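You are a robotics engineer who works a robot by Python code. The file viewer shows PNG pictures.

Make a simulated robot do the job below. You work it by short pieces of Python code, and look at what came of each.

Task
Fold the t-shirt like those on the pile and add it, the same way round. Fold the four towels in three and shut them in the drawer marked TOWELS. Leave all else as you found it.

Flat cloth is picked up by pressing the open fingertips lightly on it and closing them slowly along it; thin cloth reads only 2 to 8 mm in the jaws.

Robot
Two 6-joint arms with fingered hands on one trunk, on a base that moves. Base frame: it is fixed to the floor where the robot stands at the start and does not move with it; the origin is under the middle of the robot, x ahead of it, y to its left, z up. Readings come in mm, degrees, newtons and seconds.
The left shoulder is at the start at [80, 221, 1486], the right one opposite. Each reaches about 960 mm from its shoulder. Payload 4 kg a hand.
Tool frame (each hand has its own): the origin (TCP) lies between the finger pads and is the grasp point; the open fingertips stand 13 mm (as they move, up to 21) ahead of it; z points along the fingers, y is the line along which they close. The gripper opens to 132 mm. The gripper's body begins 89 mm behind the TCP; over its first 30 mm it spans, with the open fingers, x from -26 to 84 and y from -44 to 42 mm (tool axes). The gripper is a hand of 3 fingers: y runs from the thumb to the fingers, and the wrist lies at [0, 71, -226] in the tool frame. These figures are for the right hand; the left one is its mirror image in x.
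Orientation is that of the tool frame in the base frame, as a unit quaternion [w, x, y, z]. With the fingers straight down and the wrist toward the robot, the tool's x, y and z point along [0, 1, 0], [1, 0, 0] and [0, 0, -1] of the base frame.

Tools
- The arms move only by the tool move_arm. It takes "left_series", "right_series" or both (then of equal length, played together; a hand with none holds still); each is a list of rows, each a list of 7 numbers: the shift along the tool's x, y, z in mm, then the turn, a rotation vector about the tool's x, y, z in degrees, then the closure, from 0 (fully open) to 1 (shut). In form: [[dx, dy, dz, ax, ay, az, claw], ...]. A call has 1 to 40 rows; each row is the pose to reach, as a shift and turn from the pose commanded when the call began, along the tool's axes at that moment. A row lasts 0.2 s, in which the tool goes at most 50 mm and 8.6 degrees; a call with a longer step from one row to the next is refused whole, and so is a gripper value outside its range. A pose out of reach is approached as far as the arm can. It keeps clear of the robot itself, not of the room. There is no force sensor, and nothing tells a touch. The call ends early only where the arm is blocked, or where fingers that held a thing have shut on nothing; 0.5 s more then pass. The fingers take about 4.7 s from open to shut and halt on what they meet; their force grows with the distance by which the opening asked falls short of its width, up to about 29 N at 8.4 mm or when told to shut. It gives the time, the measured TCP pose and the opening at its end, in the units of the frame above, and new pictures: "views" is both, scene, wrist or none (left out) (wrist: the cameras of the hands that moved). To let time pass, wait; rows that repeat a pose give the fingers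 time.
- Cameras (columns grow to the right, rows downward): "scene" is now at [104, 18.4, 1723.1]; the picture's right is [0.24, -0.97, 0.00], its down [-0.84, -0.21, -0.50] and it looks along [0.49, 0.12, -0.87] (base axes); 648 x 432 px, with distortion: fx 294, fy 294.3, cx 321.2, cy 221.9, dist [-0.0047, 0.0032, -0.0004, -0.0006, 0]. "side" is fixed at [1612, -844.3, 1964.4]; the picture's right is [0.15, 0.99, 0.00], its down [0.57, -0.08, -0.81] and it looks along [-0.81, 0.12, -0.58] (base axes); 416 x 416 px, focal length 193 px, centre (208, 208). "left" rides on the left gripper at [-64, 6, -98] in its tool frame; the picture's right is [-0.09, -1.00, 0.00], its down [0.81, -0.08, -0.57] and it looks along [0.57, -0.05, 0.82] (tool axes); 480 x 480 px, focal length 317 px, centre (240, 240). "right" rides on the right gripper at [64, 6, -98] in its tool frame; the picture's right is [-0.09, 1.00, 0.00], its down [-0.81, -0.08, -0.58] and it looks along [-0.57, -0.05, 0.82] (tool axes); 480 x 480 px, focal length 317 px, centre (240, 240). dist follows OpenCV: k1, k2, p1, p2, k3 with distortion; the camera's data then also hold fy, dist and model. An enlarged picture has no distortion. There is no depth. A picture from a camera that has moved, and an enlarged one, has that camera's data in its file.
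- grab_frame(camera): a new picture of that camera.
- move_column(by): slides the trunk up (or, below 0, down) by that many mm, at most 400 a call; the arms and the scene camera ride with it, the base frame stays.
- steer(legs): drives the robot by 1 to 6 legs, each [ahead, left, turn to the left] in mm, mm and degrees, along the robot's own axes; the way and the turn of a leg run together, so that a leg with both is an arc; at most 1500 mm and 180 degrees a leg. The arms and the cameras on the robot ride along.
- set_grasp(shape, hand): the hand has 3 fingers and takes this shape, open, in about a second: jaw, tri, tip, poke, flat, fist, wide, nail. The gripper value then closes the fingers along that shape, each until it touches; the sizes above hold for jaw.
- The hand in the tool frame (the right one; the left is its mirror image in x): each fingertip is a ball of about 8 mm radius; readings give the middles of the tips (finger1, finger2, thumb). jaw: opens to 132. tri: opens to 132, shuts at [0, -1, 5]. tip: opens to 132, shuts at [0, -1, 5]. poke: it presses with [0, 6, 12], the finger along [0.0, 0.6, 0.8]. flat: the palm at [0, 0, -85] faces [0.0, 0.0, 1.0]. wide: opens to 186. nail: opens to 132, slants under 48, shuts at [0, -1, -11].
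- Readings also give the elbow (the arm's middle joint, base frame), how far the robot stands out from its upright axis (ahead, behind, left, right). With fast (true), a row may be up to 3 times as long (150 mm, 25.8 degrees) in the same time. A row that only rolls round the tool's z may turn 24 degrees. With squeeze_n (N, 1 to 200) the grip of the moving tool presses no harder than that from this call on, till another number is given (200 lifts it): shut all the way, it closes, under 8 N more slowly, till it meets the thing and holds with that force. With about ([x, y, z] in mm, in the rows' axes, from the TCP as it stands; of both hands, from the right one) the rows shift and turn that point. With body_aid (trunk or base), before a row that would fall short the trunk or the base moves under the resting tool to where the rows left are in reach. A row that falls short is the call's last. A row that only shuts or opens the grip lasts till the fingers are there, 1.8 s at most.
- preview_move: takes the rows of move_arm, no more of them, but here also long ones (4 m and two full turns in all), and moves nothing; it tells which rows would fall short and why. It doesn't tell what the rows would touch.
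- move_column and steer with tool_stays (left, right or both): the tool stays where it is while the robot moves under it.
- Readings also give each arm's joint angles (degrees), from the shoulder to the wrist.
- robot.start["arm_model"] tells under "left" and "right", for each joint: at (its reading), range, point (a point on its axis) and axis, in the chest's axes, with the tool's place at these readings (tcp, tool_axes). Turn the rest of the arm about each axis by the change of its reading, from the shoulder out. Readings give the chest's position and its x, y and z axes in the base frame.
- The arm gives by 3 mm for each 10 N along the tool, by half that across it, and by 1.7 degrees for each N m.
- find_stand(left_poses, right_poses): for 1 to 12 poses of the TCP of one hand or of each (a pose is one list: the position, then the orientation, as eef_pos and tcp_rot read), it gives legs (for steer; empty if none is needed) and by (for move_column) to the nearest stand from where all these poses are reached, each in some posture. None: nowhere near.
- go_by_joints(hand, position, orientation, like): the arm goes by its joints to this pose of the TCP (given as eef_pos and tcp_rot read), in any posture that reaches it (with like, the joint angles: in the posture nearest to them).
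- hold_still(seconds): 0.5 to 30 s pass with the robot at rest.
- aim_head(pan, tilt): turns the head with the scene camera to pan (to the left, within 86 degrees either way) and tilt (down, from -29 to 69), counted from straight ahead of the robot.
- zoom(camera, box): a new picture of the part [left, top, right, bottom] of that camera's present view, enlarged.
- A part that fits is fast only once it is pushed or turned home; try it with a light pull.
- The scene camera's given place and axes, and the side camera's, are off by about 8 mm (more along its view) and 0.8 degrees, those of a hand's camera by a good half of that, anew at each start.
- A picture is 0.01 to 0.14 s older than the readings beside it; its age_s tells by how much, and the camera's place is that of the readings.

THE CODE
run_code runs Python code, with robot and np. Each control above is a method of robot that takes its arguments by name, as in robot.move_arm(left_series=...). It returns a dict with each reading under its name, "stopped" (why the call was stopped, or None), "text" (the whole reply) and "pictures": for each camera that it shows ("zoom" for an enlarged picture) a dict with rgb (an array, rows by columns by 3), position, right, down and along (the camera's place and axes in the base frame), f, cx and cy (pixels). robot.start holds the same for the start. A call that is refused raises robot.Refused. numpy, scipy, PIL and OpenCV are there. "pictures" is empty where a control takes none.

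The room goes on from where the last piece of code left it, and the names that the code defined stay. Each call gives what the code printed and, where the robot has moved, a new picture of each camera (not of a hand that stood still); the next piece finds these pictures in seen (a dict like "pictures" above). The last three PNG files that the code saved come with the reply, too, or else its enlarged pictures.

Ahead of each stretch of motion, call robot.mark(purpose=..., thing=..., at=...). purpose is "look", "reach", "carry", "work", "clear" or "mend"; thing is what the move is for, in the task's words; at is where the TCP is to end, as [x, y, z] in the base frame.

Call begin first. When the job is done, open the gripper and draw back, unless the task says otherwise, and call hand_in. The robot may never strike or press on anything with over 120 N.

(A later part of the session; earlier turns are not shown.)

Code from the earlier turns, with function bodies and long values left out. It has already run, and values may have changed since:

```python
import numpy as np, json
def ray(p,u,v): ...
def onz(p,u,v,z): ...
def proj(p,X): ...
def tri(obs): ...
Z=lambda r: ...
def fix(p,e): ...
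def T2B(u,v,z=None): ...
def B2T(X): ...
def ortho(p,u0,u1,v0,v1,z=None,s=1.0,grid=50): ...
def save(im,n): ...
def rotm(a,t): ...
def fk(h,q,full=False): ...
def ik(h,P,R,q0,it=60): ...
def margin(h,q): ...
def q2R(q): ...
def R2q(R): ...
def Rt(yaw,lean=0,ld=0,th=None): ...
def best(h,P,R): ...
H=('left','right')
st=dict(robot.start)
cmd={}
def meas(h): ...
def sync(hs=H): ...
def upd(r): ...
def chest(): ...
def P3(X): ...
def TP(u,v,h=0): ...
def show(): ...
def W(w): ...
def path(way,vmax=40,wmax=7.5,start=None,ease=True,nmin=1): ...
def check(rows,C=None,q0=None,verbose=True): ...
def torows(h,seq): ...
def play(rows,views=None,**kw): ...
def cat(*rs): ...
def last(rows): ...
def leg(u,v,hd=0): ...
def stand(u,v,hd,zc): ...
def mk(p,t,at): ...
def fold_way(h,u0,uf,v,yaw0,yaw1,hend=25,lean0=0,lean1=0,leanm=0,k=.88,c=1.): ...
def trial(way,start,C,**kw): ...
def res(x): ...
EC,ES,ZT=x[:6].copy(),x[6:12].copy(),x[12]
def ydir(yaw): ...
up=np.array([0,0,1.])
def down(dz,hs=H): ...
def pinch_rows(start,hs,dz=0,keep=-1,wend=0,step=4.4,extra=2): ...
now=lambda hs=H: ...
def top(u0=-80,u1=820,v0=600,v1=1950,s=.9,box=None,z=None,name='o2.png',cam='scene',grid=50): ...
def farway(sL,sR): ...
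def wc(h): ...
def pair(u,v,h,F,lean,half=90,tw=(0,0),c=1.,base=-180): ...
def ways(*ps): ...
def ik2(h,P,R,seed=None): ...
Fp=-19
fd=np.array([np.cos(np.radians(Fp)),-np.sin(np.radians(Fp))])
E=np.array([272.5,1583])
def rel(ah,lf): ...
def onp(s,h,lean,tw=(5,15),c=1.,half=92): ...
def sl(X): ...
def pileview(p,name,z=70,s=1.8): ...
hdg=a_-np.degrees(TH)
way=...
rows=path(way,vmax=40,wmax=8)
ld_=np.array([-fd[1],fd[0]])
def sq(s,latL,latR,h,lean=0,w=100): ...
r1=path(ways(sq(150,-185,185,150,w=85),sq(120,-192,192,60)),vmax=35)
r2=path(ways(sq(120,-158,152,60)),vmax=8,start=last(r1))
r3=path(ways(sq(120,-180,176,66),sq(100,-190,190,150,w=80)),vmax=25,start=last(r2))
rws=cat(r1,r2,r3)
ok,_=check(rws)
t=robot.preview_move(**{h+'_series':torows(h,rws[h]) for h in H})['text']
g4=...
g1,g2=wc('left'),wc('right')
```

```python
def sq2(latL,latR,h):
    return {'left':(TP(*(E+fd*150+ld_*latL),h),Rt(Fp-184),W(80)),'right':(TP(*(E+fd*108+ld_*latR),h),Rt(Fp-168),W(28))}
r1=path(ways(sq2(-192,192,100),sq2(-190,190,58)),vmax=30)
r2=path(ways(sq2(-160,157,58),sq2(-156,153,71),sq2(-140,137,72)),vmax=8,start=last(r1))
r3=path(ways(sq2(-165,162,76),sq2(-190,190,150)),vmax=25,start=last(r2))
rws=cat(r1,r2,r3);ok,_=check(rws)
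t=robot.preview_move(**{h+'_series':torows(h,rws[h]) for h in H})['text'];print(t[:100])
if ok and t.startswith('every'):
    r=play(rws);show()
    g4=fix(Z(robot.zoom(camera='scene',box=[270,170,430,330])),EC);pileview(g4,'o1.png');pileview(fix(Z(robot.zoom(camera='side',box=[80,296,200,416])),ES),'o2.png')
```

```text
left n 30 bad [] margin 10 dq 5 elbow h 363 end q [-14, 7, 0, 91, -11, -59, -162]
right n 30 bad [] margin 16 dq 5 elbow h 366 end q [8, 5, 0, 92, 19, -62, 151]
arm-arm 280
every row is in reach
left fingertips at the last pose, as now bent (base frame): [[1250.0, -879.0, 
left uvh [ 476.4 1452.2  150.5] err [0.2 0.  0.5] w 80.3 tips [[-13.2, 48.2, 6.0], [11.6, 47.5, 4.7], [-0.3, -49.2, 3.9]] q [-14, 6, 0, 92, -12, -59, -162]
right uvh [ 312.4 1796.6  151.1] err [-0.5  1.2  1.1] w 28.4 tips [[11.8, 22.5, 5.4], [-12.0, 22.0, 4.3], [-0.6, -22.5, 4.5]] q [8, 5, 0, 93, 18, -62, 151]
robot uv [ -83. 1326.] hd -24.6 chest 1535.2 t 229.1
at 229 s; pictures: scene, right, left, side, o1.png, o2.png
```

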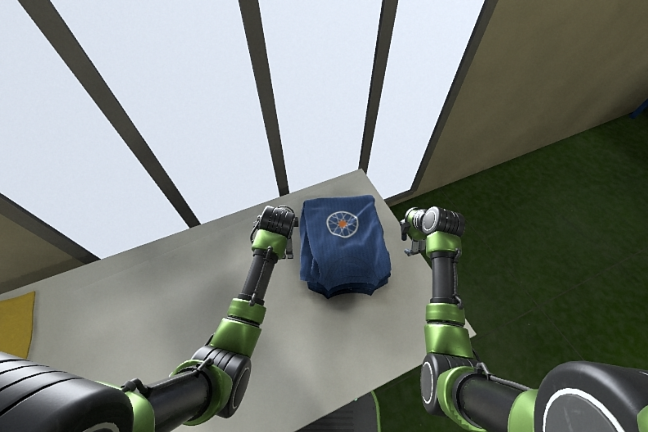

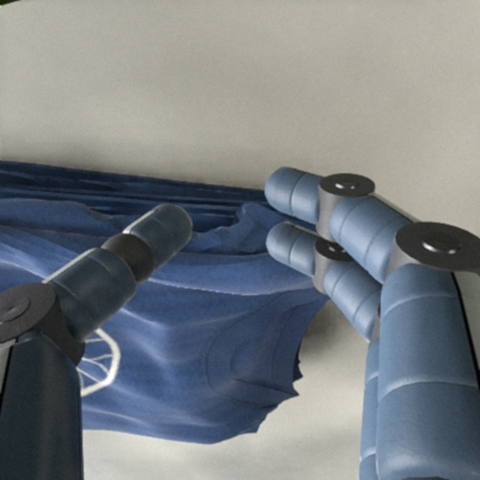

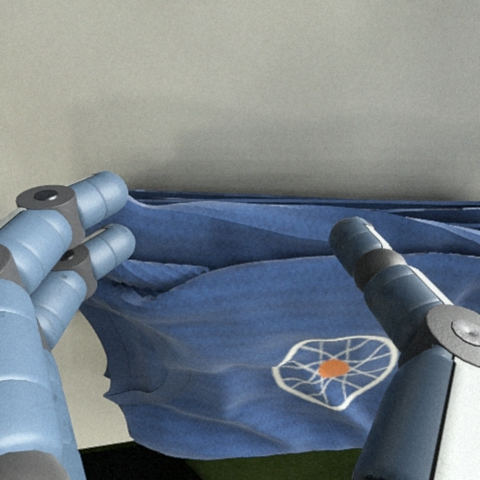

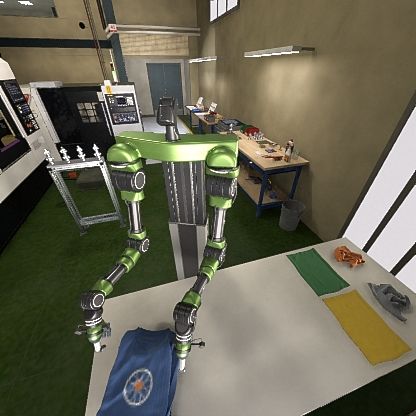

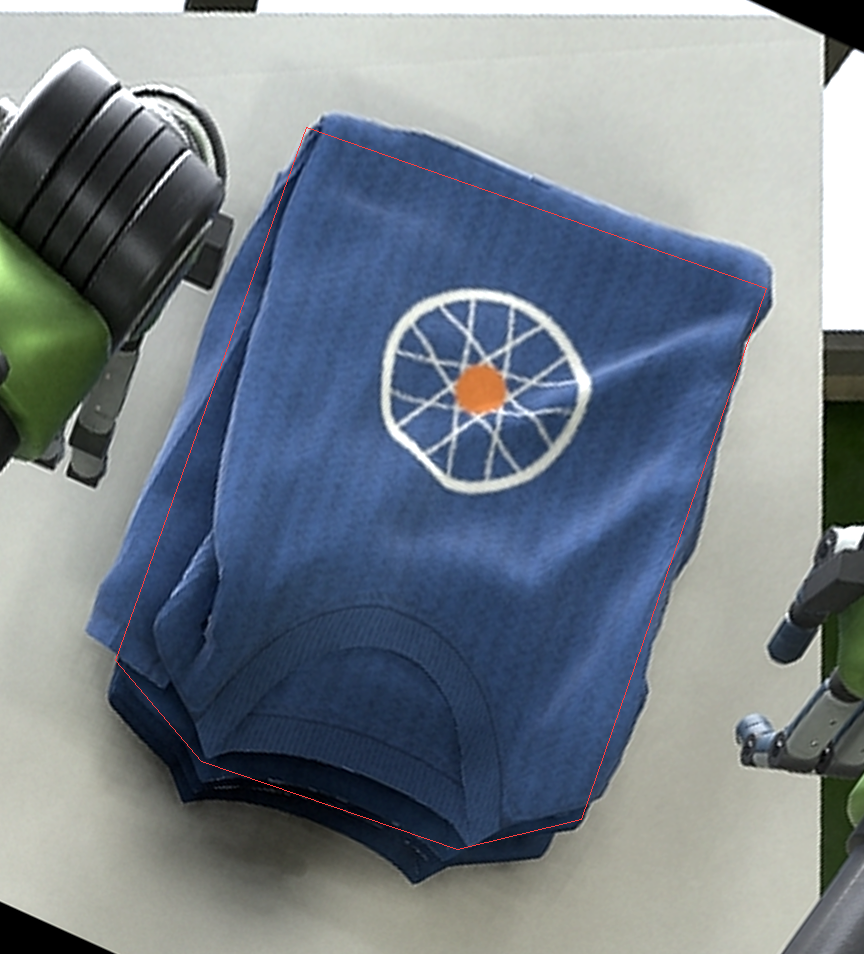

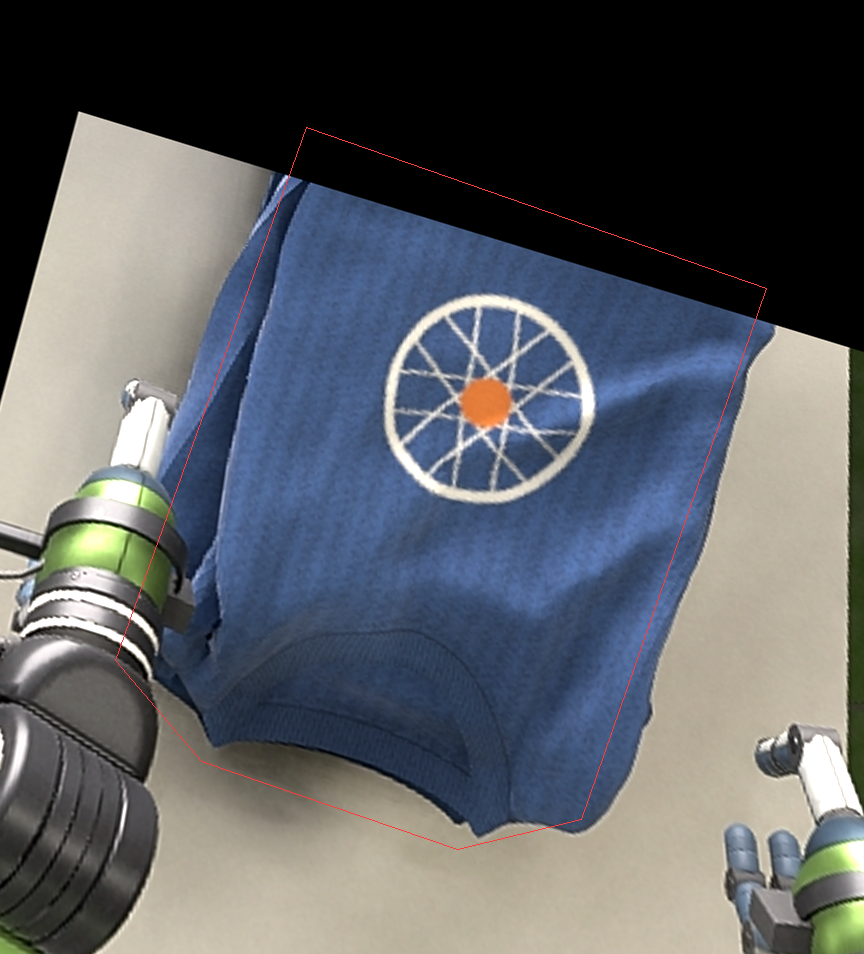

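```python
mk('reach','green towel',TP(45,360,20))
r=upd(robot.steer(legs=[leg(-270,474,0)]));sync();show()
p=top(-80,800,-30,700,1.1,z=ZT+6,name='o1.png')
```

```text
left uvh [291.6 349.9 150.7] err [0. 0. 0.] w 80.3 tips [[-13.2, 48.2, 6.0], [11.6, 47.5, 4.7], [-0.3, -49.2, 3.9]] q [-14, 6, 0, 92, -12, -59, -162]
right uvh [285.3 731.2 151.3] err [0. 0. 0.] w 28.4 tips [[11.8, 22.5, 5.4], [-12.0, 22.0, 4.3], [-0.6, -22.5, 4.5]] q [8, 5, 0, 93, 18, -62, 151]
robot uv [-269.  472.] hd -0.5 chest 1535.3 t 234.2
at 234 s; pictures: scene, right, left, side, o1.png
```

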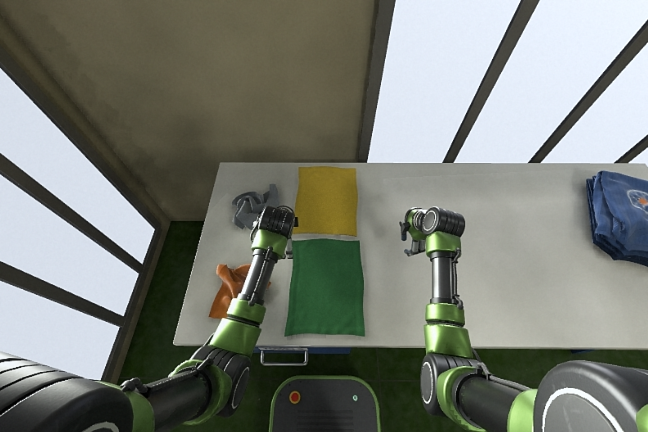

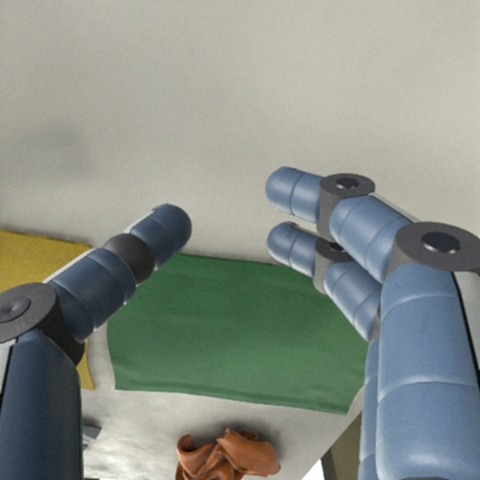

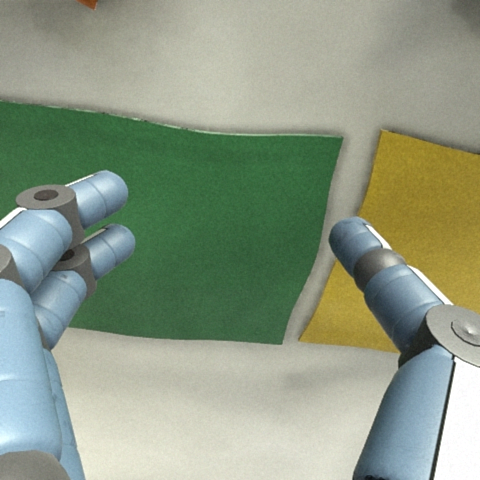

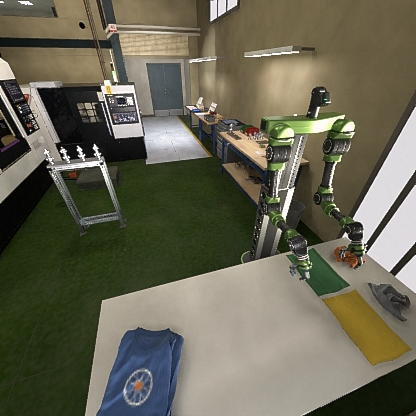

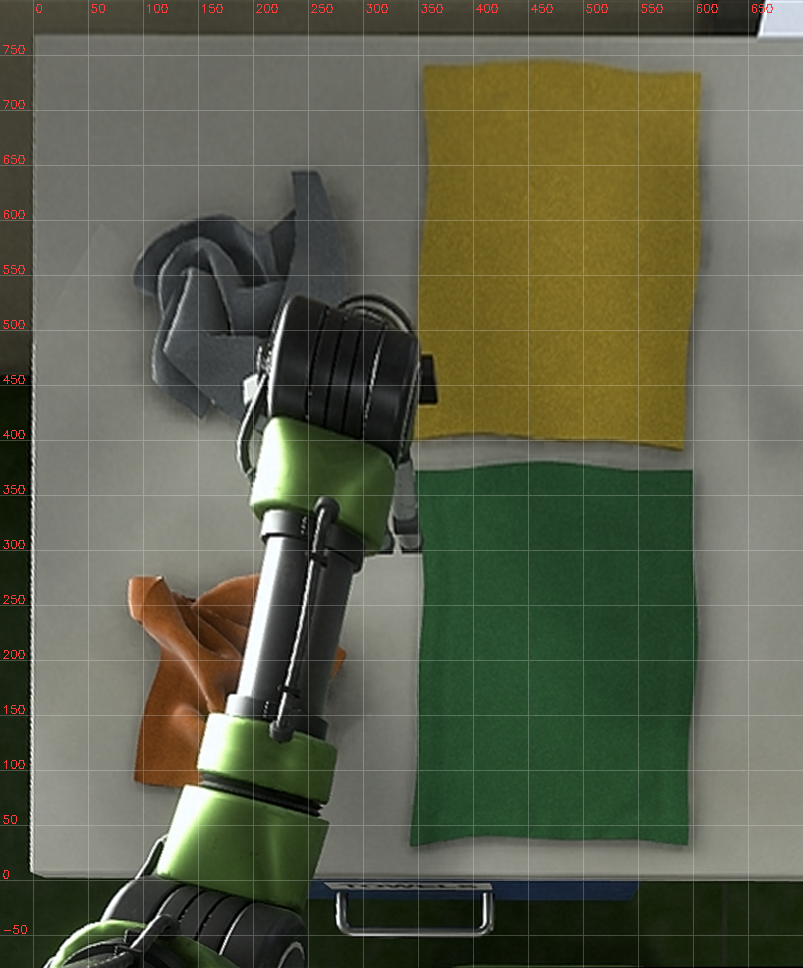

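```python
w0=24;hd=(w0+17)/2
def corner_tcp(c,inl,inu,yaw,w=w0,sgn=-1):
    """outer tips stand inl inside the side edge and inu inside the end edge"""
    return TP(c[0]+inu,c[1]+inl)+sgn*ydir(yaw)*(w+17)/2
PL=corner_tcp((32,343),2,14,100);PR=corner_tcp((33,595),-2,14,-100)
way={'left':[(TP(230,350,160),Rt(-100,20,0),W(60)),(TP(170,335,150),Rt(-30,34,0),W(40)),(TP(110,340,125),Rt(40,30,0),W(w0)),(PL+up*70,Rt(95,4,0),W(w0)),(PL+up*30,Rt(100),W(w0))],
     'right':[(TP(240,700,150),Rt(-150,4,0),W(w0)),(TP(180,660,140),Rt(-130,6,0),W(w0)),(TP(110,620,120),Rt(-112,6,0),W(w0)),(PR+up*70,Rt(-100,2),W(w0)),(PR+up*30,Rt(-100),W(w0))]}
rows=path(way,vmax=40,wmax=8);ok,_=check(rows)
trial({'left':[(TP(90,372,75),Rt(100,-10),1),(TP(150,372,85),Rt(100,-25),1),(TP(200,372,42),Rt(100,-40),1)],'right':[(TP(90,566,75),Rt(-100,-10),1),(TP(150,566,85),Rt(-100,-25),1),(TP(200,566,42),Rt(-100,-40),1)]},{'left':(PL+up*16,Rt(100),1),'right':(PR+up*16,Rt(-100),1)},chest())
```

```text
left n 39 bad [] margin 8 dq 10 elbow h 361 end q [-11, -20, 0, 96, 41, -66, 97]
right n 39 bad [] margin 21 dq 6 elbow h 361 end q [-12, -19, 0, 96, 41, -66, 98]
arm-arm 208
 start left [-11. -19.   0.  93.  42. -64.  96.] 0 elbow [  -7.  236. -367.]
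 start right [-12. -18.   0.  93.  41. -64.  97.] 0 elbow [  -3. -239. -368.]
left n 8 bad [(7, 19)] margin 19 dq 34 elbow h 362 end q [-5, 36, 0, 21, 41, -85, 106]
right n 8 bad [(7, 21)] margin 15 dq 37 elbow h 361 end q [-6, 37, 0, 19, 42, -84, 105]
arm-arm 193
at 234 s; pictures: none, as the robot has not moved
```

```python
way={'left':[(TP(230,350,165),Rt(-100,20,0),W(60)),(TP(170,335,155),Rt(-30,34,0),W(40)),(TP(110,340,135),Rt(40,30,0),W(w0)),(PL+up*90,Rt(100),W(w0))],
     'right':[(TP(240,700,150),Rt(-150,4,0),W(w0)),(TP(180,660,140),Rt(-130,6,0),W(w0)),(TP(110,620,125),Rt(-112,6,0),W(w0)),(PR+up*90,Rt(-100),W(w0))]}
rows=path(way,vmax=40,wmax=8);ok,_=check(rows)
if ok:
    r=play(rows);r=upd(robot.move_column(by=-60));sync();show()
```

```text
left n 39 bad [] margin 7 dq 10 elbow h 361 end q [-11, -22, 0, 108, 39, -74, 104]
right n 39 bad [] margin 21 dq 2 elbow h 361 end q [-12, -21, 0, 108, 38, -73, 105]
arm-arm 208
left uvh [ 49.4 365.2  30.9] err [0. 0. 0.] w 24.8 tips [[-12.0, 20.1, 4.5], [12.0, 19.9, 5.4], [0.1, -21.1, 3.5]] q [-11, -22, 0, 109, 39, -74, 104]
right uvh [ 50.6 572.6  31.3] err [0. 0. 0.] w 24.1 tips [[11.3, 19.9, 5.7], [-11.6, 20.3, 5.9], [-0.2, -21.0, 4.2]] q [-12, -22, 0, 108, 38, -73, 105]
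robot uv [-269.  472.] hd -0.5 chest 1474.9 t 243.8
at 244 s; pictures: scene, right, left, side
```

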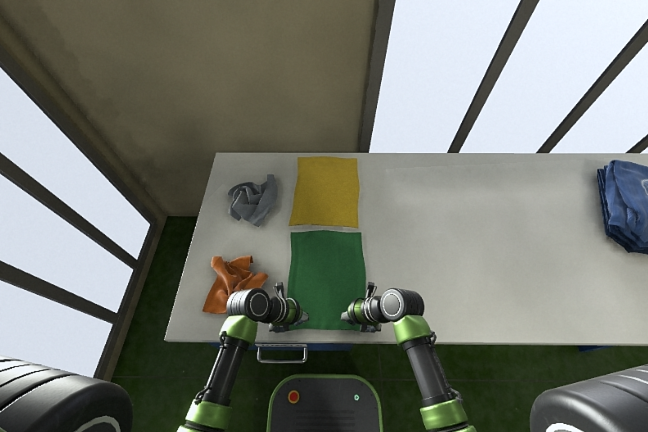

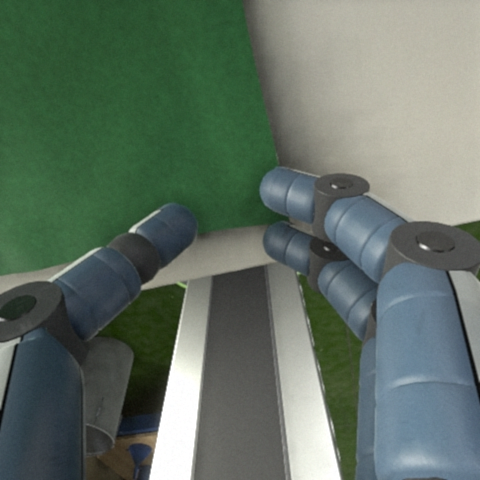

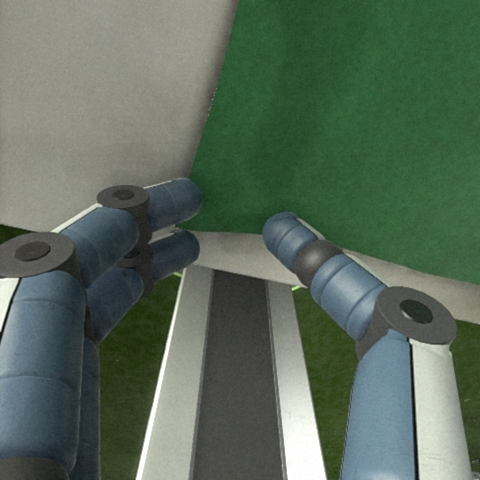

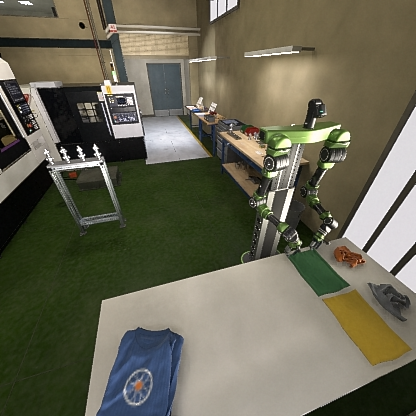

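```python
print(P3(onz(wc('left'),235,231,ZT+6)),P3(onz(wc('right'),230,227,ZT+6)))
mk('work','green towel',TP(200,372,42))
r1=path({'left':[(PL+up*15.5,Rt(100),W(w0))],'right':[(PR+up*15.5,Rt(-100),W(w0))]},vmax=8)
r=play(r1);show()
r=play(pinch_rows(now(),H,keep=-1));show()
vL,vR=P3(cmd['left'][0])[1],P3(cmd['right'][0])[1]
rows=path({'left':[(TP(75,vL,62),Rt(97,-8),1),(TP(135,vL,90),Rt(94,-22),1)],'right':[(TP(76,vR,62),Rt(-97,-8),1),(TP(136,vR,90),Rt(-94,-22),1)]},vmax=22);ok,_=check(rows)
if ok and min(st[h+'_gripper_width'] for h in H)>2.5: r=play(rows);show();robot.zoom(camera='side',box=[275,230,365,320]);robot.zoom(camera='scene',box=[255,215,400,345])
```

```text
[ 36.472 367.939   6.   ] [ 36.31  565.899   6.   ]
left uvh [ 49.7 365.7  19. ] err [ 0.2 -0.5  3.5] w 24.8 tips [[-12.0, 20.1, 4.5], [12.0, 19.9, 5.4], [0.1, -21.1, 3.5]] q [-11, -22, 0, 106, 39, -72, 103]
right uvh [ 50.4 572.9  18.8] err [-0.2 -0.1  3.3] w 25.2 tips [[11.3, 19.9, 5.7], [-11.8, 19.5, 5.7], [-0.2, -21.0, 4.2]] q [-12, -21, 0, 106, 39, -72, 104]
robot uv [-269.  472.] hd -0.5 chest 1475.0 t 245.2
left uvh [ 51.1 375.3  15.8] err [-0.2 -0.3  0.3] w 2.5 tips [[-12.0, 1.4, 1.3], [12.4, 1.6, 2.1], [0.9, 0.2, -0.5]] q [-13, -21, 0, 105, 39, -70, 105]
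right uvh [ 52.  563.3  16.4] err [-0.3 -0.4  0.9] w 10.4 tips [[11.8, 7.2, 1.5], [-12.1, 7.0, 1.7], [-0.4, -4.9, -1.0]] q [-14, -21, 0, 105, 39, -71, 105]
robot uv [-269.  472.] hd -0.5 chest 1474.8 t 247.4
left n 8 bad [] margin 12 dq 6 elbow h 301 end q [-7, 5, 0, 91, 43, -103, 117]
right n 8 bad [] margin 12 dq 6 elbow h 301 end q [-8, 5, 0, 90, 43, -103, 117]
arm-arm 188
at 247 s; pictures: scene, right, left, side
```

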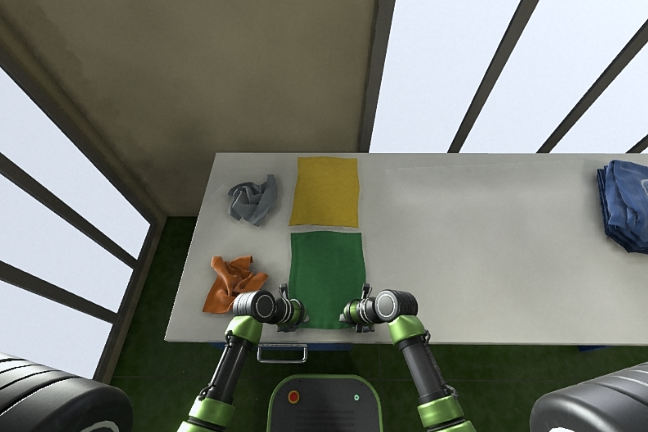

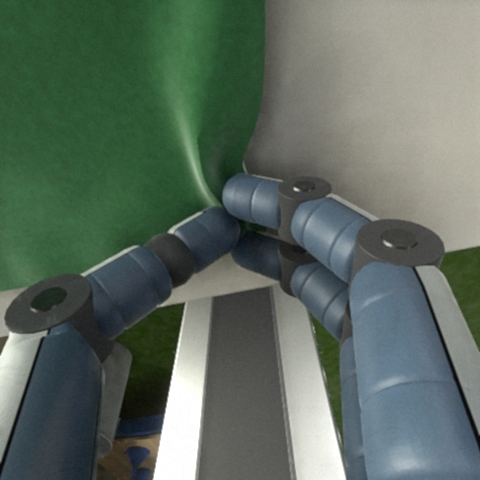

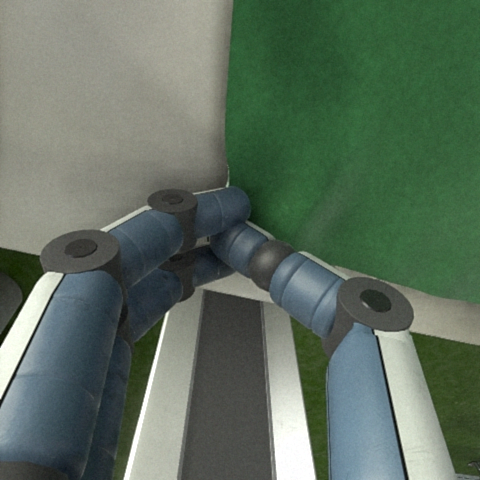

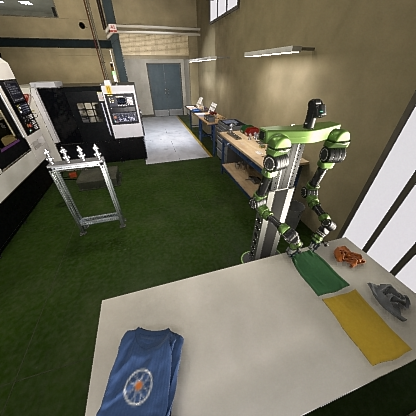

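```python
g1=wc('left');e_=P3(onz(g1,228,160,ZT+6));e2_=P3(onz(g1,340,265,ZT+6));print(e_,e2_)
mk('mend','green towel',TP(54,375,15))
PL=corner_tcp((e2_[0],e_[1]),5,17,95,w=34);print(P3(PL))
r1=path({'left':[(cmd['left'][0]+up*14,Rt(98),W(14)),(PL+up*28,Rt(95),W(34)),(PL+up*15.5,Rt(95),W(34))]},vmax=10)
r=play(r1,views='wrist');show();save(r['pictures']['left']['rgb'],'o1.png')
r=play(pinch_rows(now(),['left'],keep=-.8,dz=-1));show()
```

```text
[ 76.245 365.462   6.   ] [ 43.135 424.497   6.   ]
[ 62.358 395.865   0.   ]
left uvh [ 62.4 396.2  19. ] err [ 0.1 -0.3  3.5] w 34.9 tips [[-11.4, 24.5, 5.1], [11.7, 24.8, 5.7], [0.3, -26.1, 3.8]] q [-17, -18, 0, 103, 38, -72, 105]
right uvh [ 51.7 563.4  16.4] err [-0.5 -0.5  0.9] w 10.4 tips [[11.8, 7.2, 1.5], [-12.1, 7.0, 1.7], [-0.4, -4.9, -1.0]] q [-14, -20, 0, 105, 39, -70, 105]
robot uv [-269.  472.] hd -0.5 chest 1475.1 t 249.8
left uvh [ 63.7 407.7  16.3] err [0.3 0.2 1.8] w 13.7 tips [[-12.1, 9.6, 1.7], [12.4, 9.6, 3.5], [-0.6, -6.5, -1.0]] q [-19, -17, 0, 102, 38, -71, 107]
right uvh [ 52.  563.2  16.4] err [-0.3 -0.3  0.9] w 10.4 tips [[11.8, 7.2, 1.5], [-12.1, 7.0, 1.7], [-0.4, -4.9, -1.0]] q [-14, -21, 0, 105, 39, -70, 105]
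robot uv [-269.  472.] hd -0.5 chest 1474.9 t 252.3
at 252 s; pictures: scene, left, side, o1.png
```

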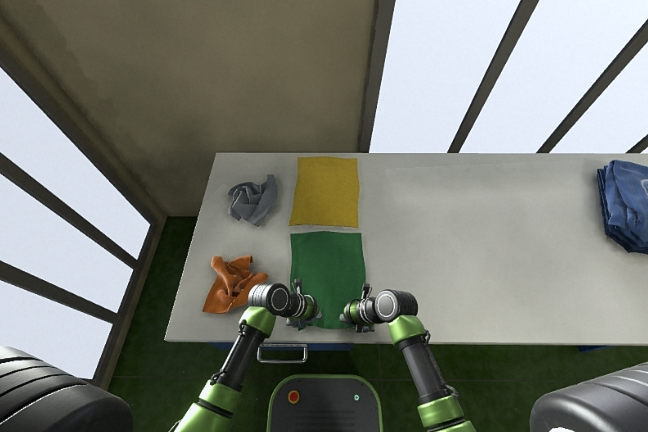

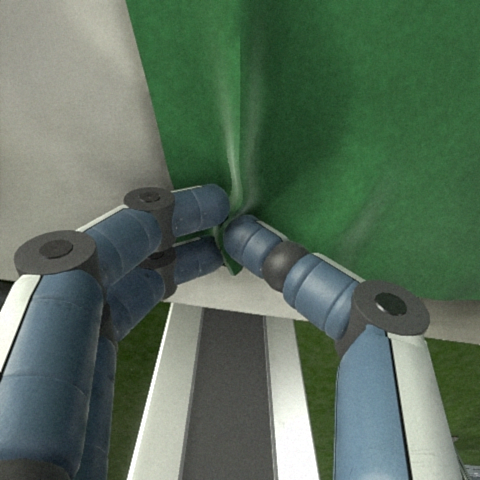

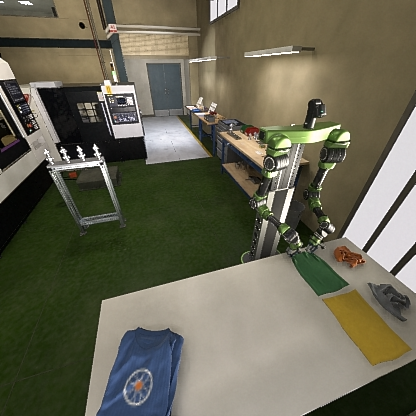

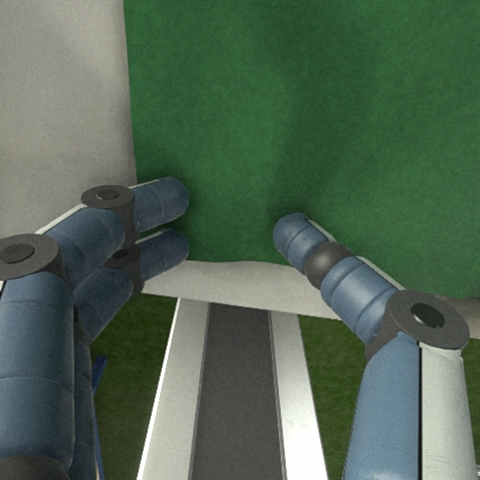

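```python
mk('work','green towel',TP(200,400,42))
vL,vR=404,565
rows=path({'left':[(TP(85,vL,58),Rt(95,-8),1),(TP(140,vL,80),Rt(92,-22),1),(TP(180,vL,65),Rt(90,-34),1)],'right':[(TP(78,vR,64),Rt(-97,-8),1),(TP(140,vR,90),Rt(-94,-22),1),(TP(188,vR,72),Rt(-92,-34),1)]},vmax=22);ok,_=check(rows)
if ok: r=play(rows);show();robot.zoom(camera='side',box=[275,230,365,320]);p=top(0,420,280,680,2,z=ZT+6,name='o1.png');save(Z(robot.zoom(camera='side',box=[275,230,365,320]))['rgb'],'o2.png')
```

```text
left n 10 bad [] margin 13 dq 10 elbow h 301 end q [-9, 22, 0, 59, 46, -102, 113]
right n 10 bad [] margin 10 dq 11 elbow h 301 end q [-7, 22, 0, 60, 45, -104, 114]
arm-arm 156
left uvh [180.2 404.1  64.4] err [ 0.2 -0.1 -0.6] w 11.5 tips [[-12.9, 8.2, 3.1], [13.1, 9.0, 2.3], [-0.8, -6.0, -0.1]] q [-9, 21, 0, 61, 46, -102, 114]
right uvh [187.9 564.8  70.7] err [-0.1  0.1 -1.3] w 6.1 tips [[12.2, 2.2, 0.9], [-11.7, 5.9, 2.8], [0.1, -1.5, -1.6]] q [-7, 21, 0, 62, 45, -104, 114]
robot uv [-269.  472.] hd -0.5 chest 1474.8 t 254.9
at 255 s; pictures: scene, right, left, side, o1.png, o2.png
```

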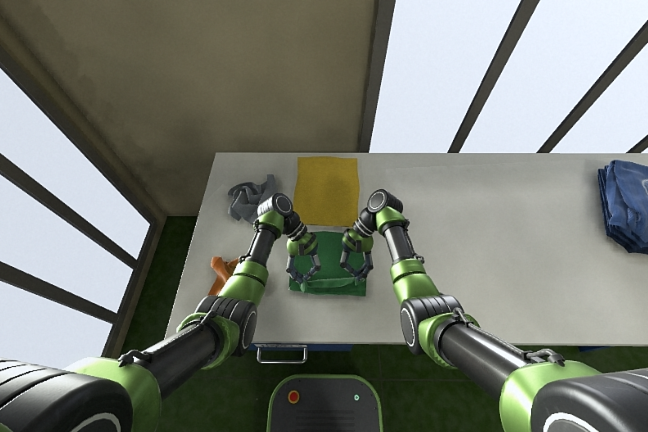

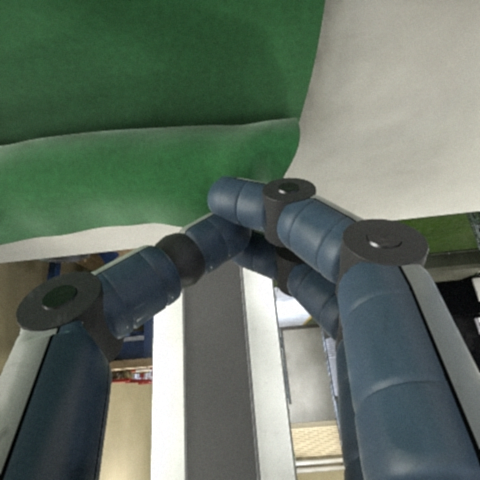

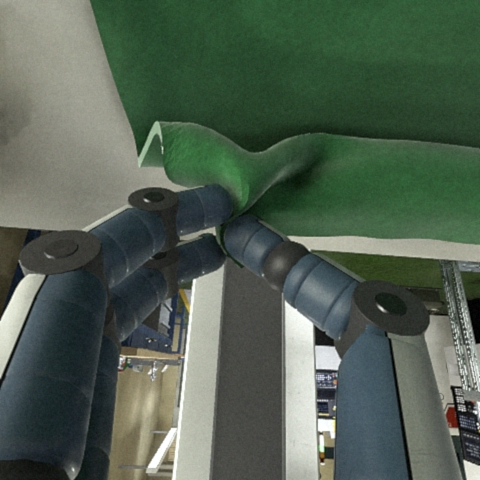

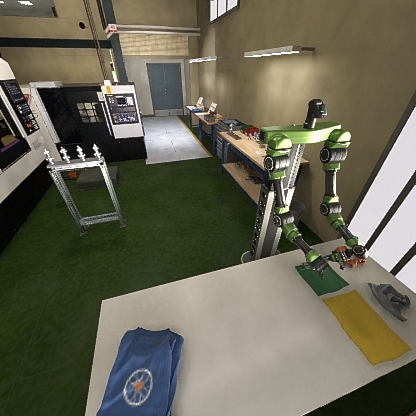

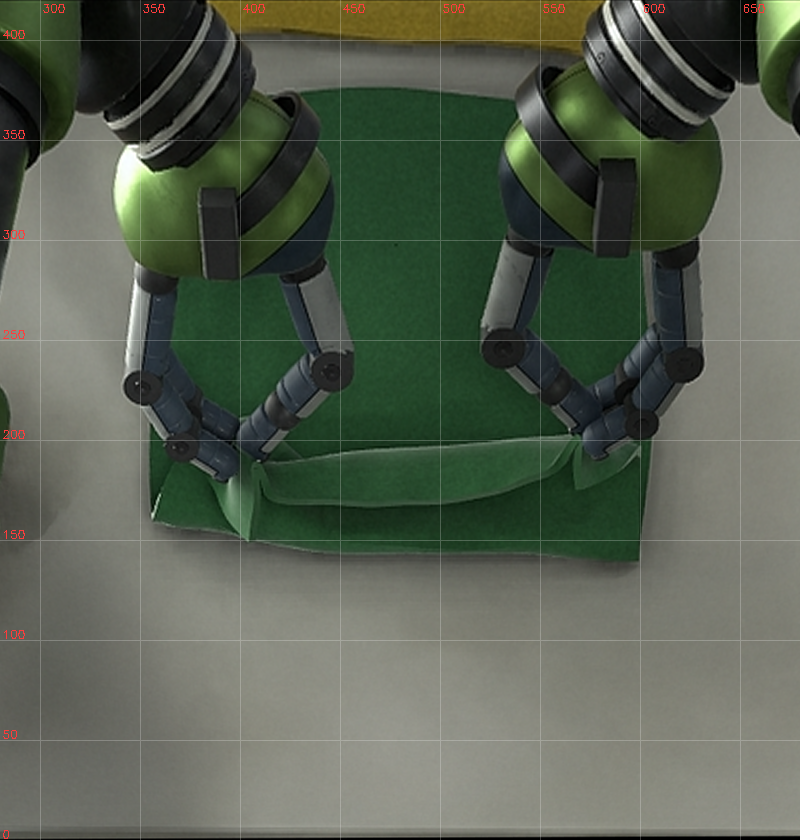

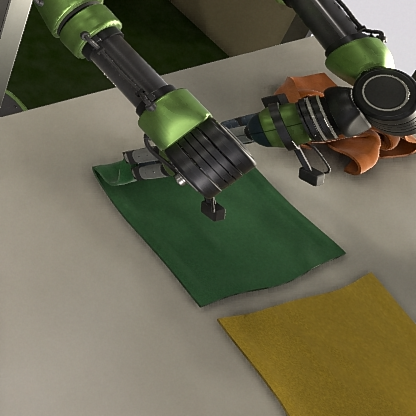

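```python
r0=path({'left':[(TP(200,400,42),Rt(90,-42),1)],'right':[(TP(214,567,42),Rt(-90,-42),1)]},vmax=14)
r1=path({'left':[(TP(204,392,42),Rt(90,-42),W(30))],'right':[(TP(218,575,42),Rt(-90,-42),W(30))]},ease=False,nmin=6,start=last(r0))
r2=path({'left':[(TP(245,375,62),Rt(90,-25),W(32)),(TP(320,370,90),Rt(88,0),W(32))],'right':[(TP(255,585,62),Rt(-90,-25),W(32)),(TP(320,580,90),Rt(-88,0),W(32))]},vmax=30,start=last(r1))
rows=cat(r0,r1,r2);ok,_=check(rows)
if ok:
    play(r0);mk('clear','green towel',TP(320,370,90));r=play(cat(r1,r2));show();p=top(0,420,280,680,2,z=ZT+6,name='o1.png');save(Z(robot.zoom(camera='side',box=[275,230,365,320]))['rgb'],'o2.png')
```

```text
left n 19 bad [(10, 1), (11, 50), (12, 1076), (13, 1045), (14, 996), (15, 977), (16, 974), (17, 974), (18, 976)] margin 0 dq 265 elbow h 346 end q [2, 124, 0, 2, 82, -89, -172]
right n 19 bad [(3, 1), (4, 11), (5, 11), (6, 11), (7, 12), (8, 12), (9, 13), (10, 13), (11, 6)] margin 11 dq 21 elbow h 343 end q [-5, 22, 0, 70, 40, -90, 93]
arm-arm 162
at 255 s; pictures: none, as the robot has not moved
```

```python
r0=path({'left':[(TP(200,400,42),Rt(90,-34),1)],'right':[(TP(212,567,42),Rt(-90,-33),1)]},vmax=14)
r1=path({'left':[(TP(204,392,42),Rt(90,-33),W(30))],'right':[(TP(215,575,42),Rt(-90,-32),W(30))]},ease=False,nmin=6,start=last(r0))
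r2=path({'left':[(TP(245,375,64),Rt(90,-20),W(32)),(TP(315,370,95),Rt(88,2),W(32))],'right':[(TP(255,585,64),Rt(-90,-20),W(32)),(TP(315,580,95),Rt(-88,2),W(32))]},vmax=30,start=last(r1))
rows=cat(r0,r1,r2);ok,_=check(rows)
if ok:
    play(r0);mk('clear','green towel',TP(320,370,90));r=play(cat(r1,r2));show();p=top(0,420,280,680,2,z=ZT+6,name='o1.png');save(Z(robot.zoom(camera='side',box=[275,230,365,320]))['rgb'],'o2.png')
```

```text
left n 18 bad [] margin 13 dq 6 elbow h 336 end q [-5, 19, 0, 75, 40, -89, 94]
right n 18 bad [] margin 11 dq 6 elbow h 336 end q [-5, 19, 0, 74, 40, -90, 93]
arm-arm 162
left uvh [315.3 369.6  94. ] err [ 0.2  0.4 -1. ] w 32.8 tips [[-12.0, 24.3, 4.7], [12.2, 24.2, 5.3], [0.0, -24.6, 3.6]] q [-5, 19, 0, 75, 40, -89, 94]
right uvh [315.  579.1  94.3] err [-0.2  0.9 -0.7] w 30.2 tips [[12.2, 23.4, 6.4], [-11.8, 24.2, 6.5], [-0.1, -24.9, 3.8]] q [-5, 19, 0, 75, 39, -90, 93]
robot uv [-269.  472.] hd -0.5 chest 1474.8 t 260.0
at 260 s; pictures: scene, right, left, side, o1.png, o2.png
```

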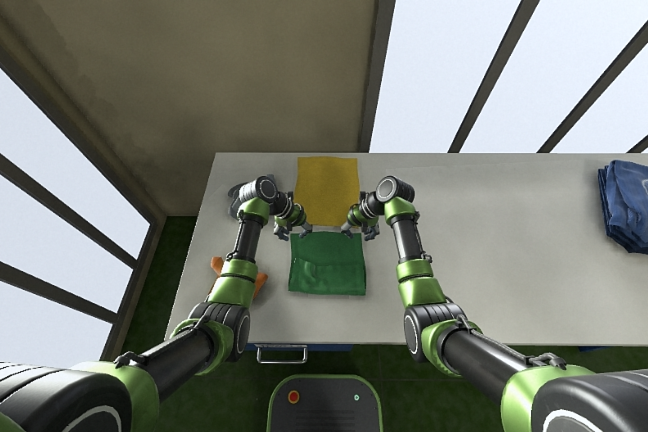

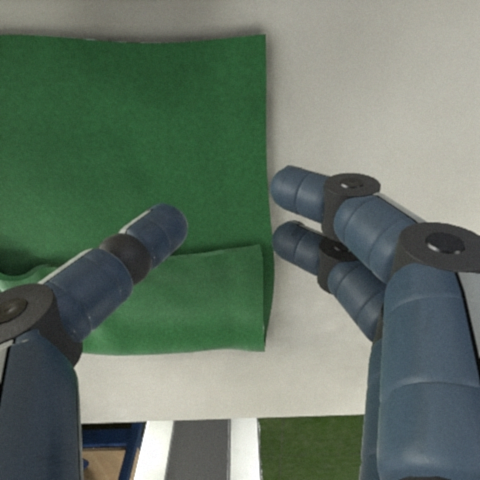

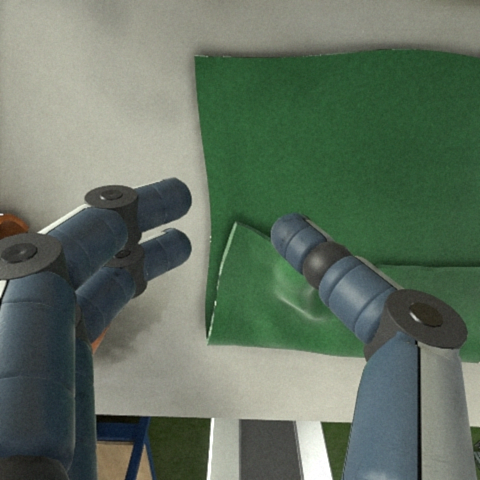

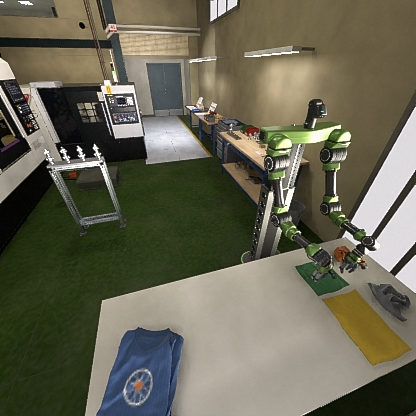

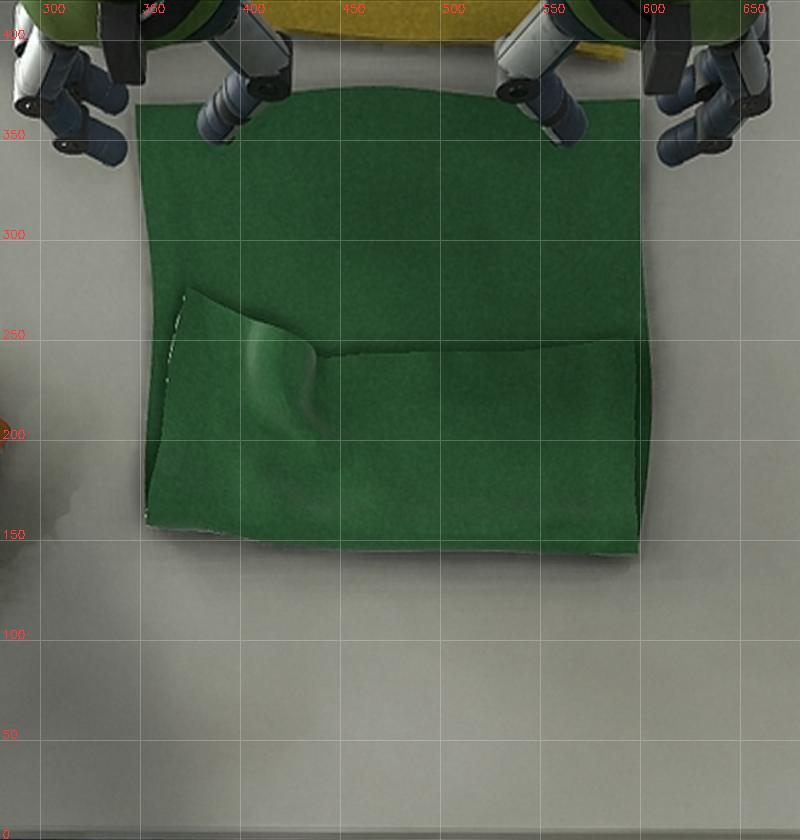

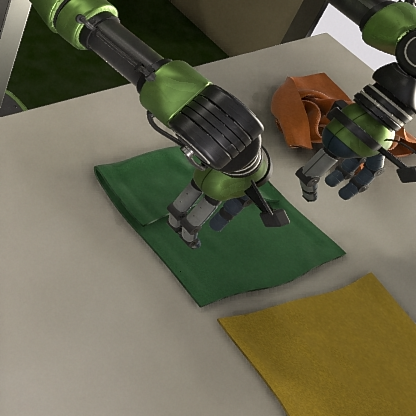

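```python
mk('work','green towel',TP(238,445,24))
w0=30
r1=path({'left':[(TP(245,440,70),Rt(90),W(32)),(TP(238,445,23),Rt(90),W(32))]},vmax=22)
r2=path({'left':[(TP(245,440,65),Rt(90),W(w0)),(TP(320,385,75),Rt(90,3),W(w0))]},vmax=30,start=last(r1))
rows=cat(r1,r2);ok,_=check(rows)
if ok: r=play(rows);p=top(100,420,280,680,2,z=ZT+6,name='o1.png')
PL=corner_tcp((368,348),3,-18,90,w0);PR=corner_tcp((371,599),-3,-18,-90,w0)
trial({'left':[(TP(320,387,65),Rt(92,15),1),(TP(262,387,88),Rt(94,32),1),(TP(190,387,48),Rt(96,50),1)],'right':[(TP(320,560,65),Rt(-92,15),1),(TP(262,560,88),Rt(-94,32),1),(TP(190,560,48),Rt(-96,50),1)]},{'left':(PL+up*15,Rt(90),1),'right':(PR+up*15,Rt(-90),1)},chest())
```

```text
left n 16 bad [] margin 26 dq 4 elbow h 316 end q [-7, 19, 0, 71, 40, -83, 94]
 start left [ -5.  31.   0.  42.  42. -73.  83.] 0 elbow [ 304.  199. -300.]
 start right [ -5.  33.   0.  40.  42. -73.  82.] 0 elbow [ 310. -199. -295.]
left n 9 bad [] margin 40 dq 15 elbow h 301 end q [-18, -22, 0, 96, 63, -28, 49]
right n 9 bad [] margin 40 dq 15 elbow h 301 end q [-17, -22, 0, 96, 63, -29, 48]
arm-arm 171
at 264 s; pictures: scene, left, side, o1.png
```

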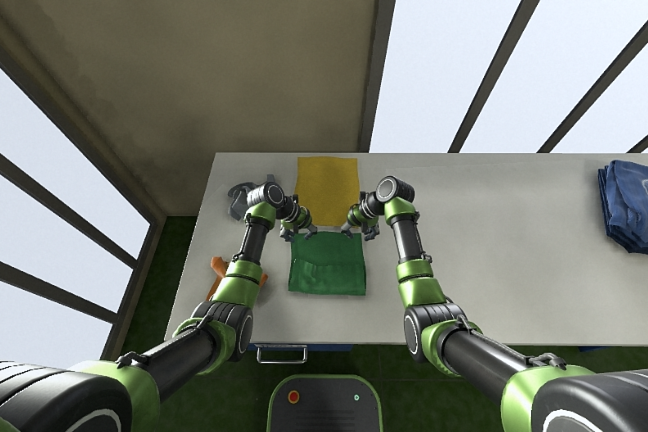

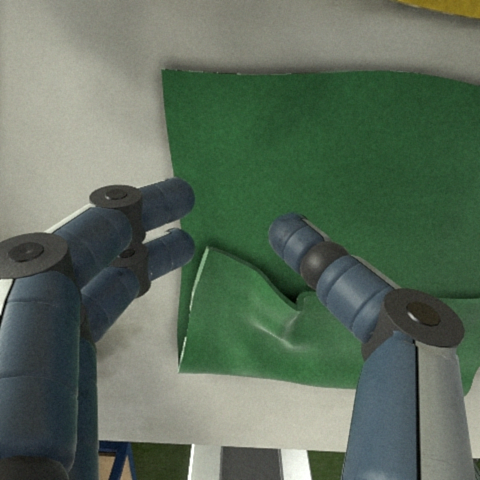

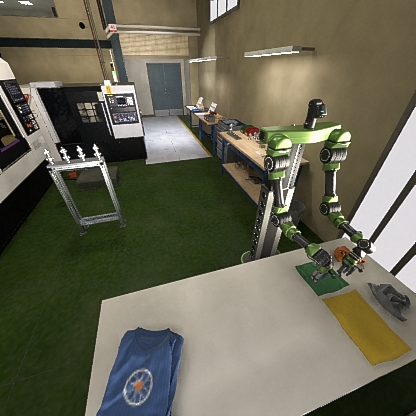

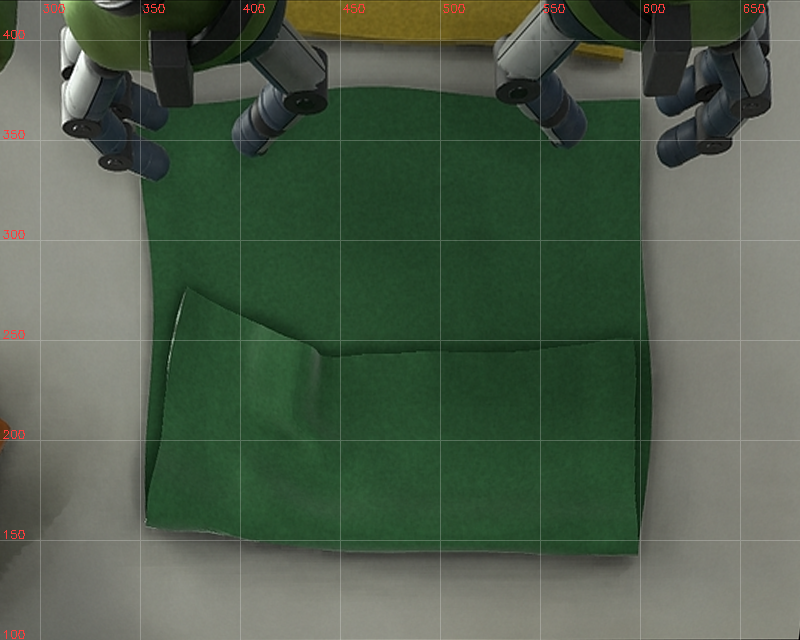

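```python
def grip(P,R,w,hs=H,h0=15.3,keep=-.8,via=None,vmax=30):
    way={h:([] if via is None else via[h])+[(P[h]+up*38,R[h],W(w)),(P[h]+up*h0,R[h],W(w))] for h in hs}
    r1=path(way,vmax=vmax);rows=cat(r1,pinch_rows(last(r1),hs,keep=keep,dz=-.7));ok,_=check(rows)
    assert ok
    r=play(rows);print('widths',[st[h+'_gripper_width'] for h in hs],'h',[round(P3(meas(h)[0])[2],1) for h in hs]);return r
mk('reach','green towel',PL+up*15)
grip({'left':PL,'right':PR},{'left':Rt(90),'right':Rt(-90)},w0)
vL,vR=P3(cmd['left'][0])[1]-2,P3(cmd['right'][0])[1]+2
if min(st[h+'_gripper_width'] for h in H)>5:
    mk('work','green towel',TP(200,vL,48))
    rows=path({'left':[(TP(325,vL,58),Rt(91,14),1),(TP(270,vL,82),Rt(92,32),1),(TP(225,vL,70),Rt(93,46),1),(TP(208,vL,50),Rt(94,55),1)],'right':[(TP(325,vR,64),Rt(-91,14),1),(TP(260,vR,92),Rt(-92,32),1),(TP(208,vR,76),Rt(-93,46),1),(TP(188,vR,50),Rt(-94,55),1)]},vmax=24);ok,_=check(rows)
    if ok: r=play(rows);show();p=top(100,420,280,680,2,z=ZT+10,name='o1.png');save(Z(robot.zoom(camera='side',box=[275,230,365,320]))['rgb'],'o2.png')
```

```text
left n 15 bad [] margin 32 dq 7 elbow h 340 end q [-6, 32, 0, 41, 42, -73, 84]
right n 15 bad [] margin 27 dq 9 elbow h 340 end q [-7, 33, 0, 39, 42, -72, 83]
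arm-arm 177
widths [12.2, 13.7] h [np.float64(16.0), np.float64(15.6)]
left n 11 bad [] margin 41 dq 14 elbow h 301 end q [-16, -20, 0, 93, 72, -27, 35]
right n 11 bad [] margin 40 dq 15 elbow h 301 end q [-17, -23, 0, 95, 73, -27, 34]
arm-arm 178
left uvh [207.7 382.3  49.5] err [-0.4  0.5 -0.5] w 9.4 tips [[-11.2, 6.5, 3.5], [12.4, 4.8, 2.2], [0.1, -6.9, 0.1]] q [-16, -20, 0, 93, 71, -27, 36]
right uvh [187.8 563.6  49. ] err [-0.2  0.5 -1. ] w 11.9 tips [[11.7, 7.8, 2.8], [-12.0, 6.7, 1.9], [0.3, -7.5, -0.2]] q [-17, -23, 0, 95, 73, -27, 33]
robot uv [-269.  472.] hd -0.5 chest 1474.8 t 270.3
at 270 s; pictures: scene, right, left, side, o1.png, o2.png
```

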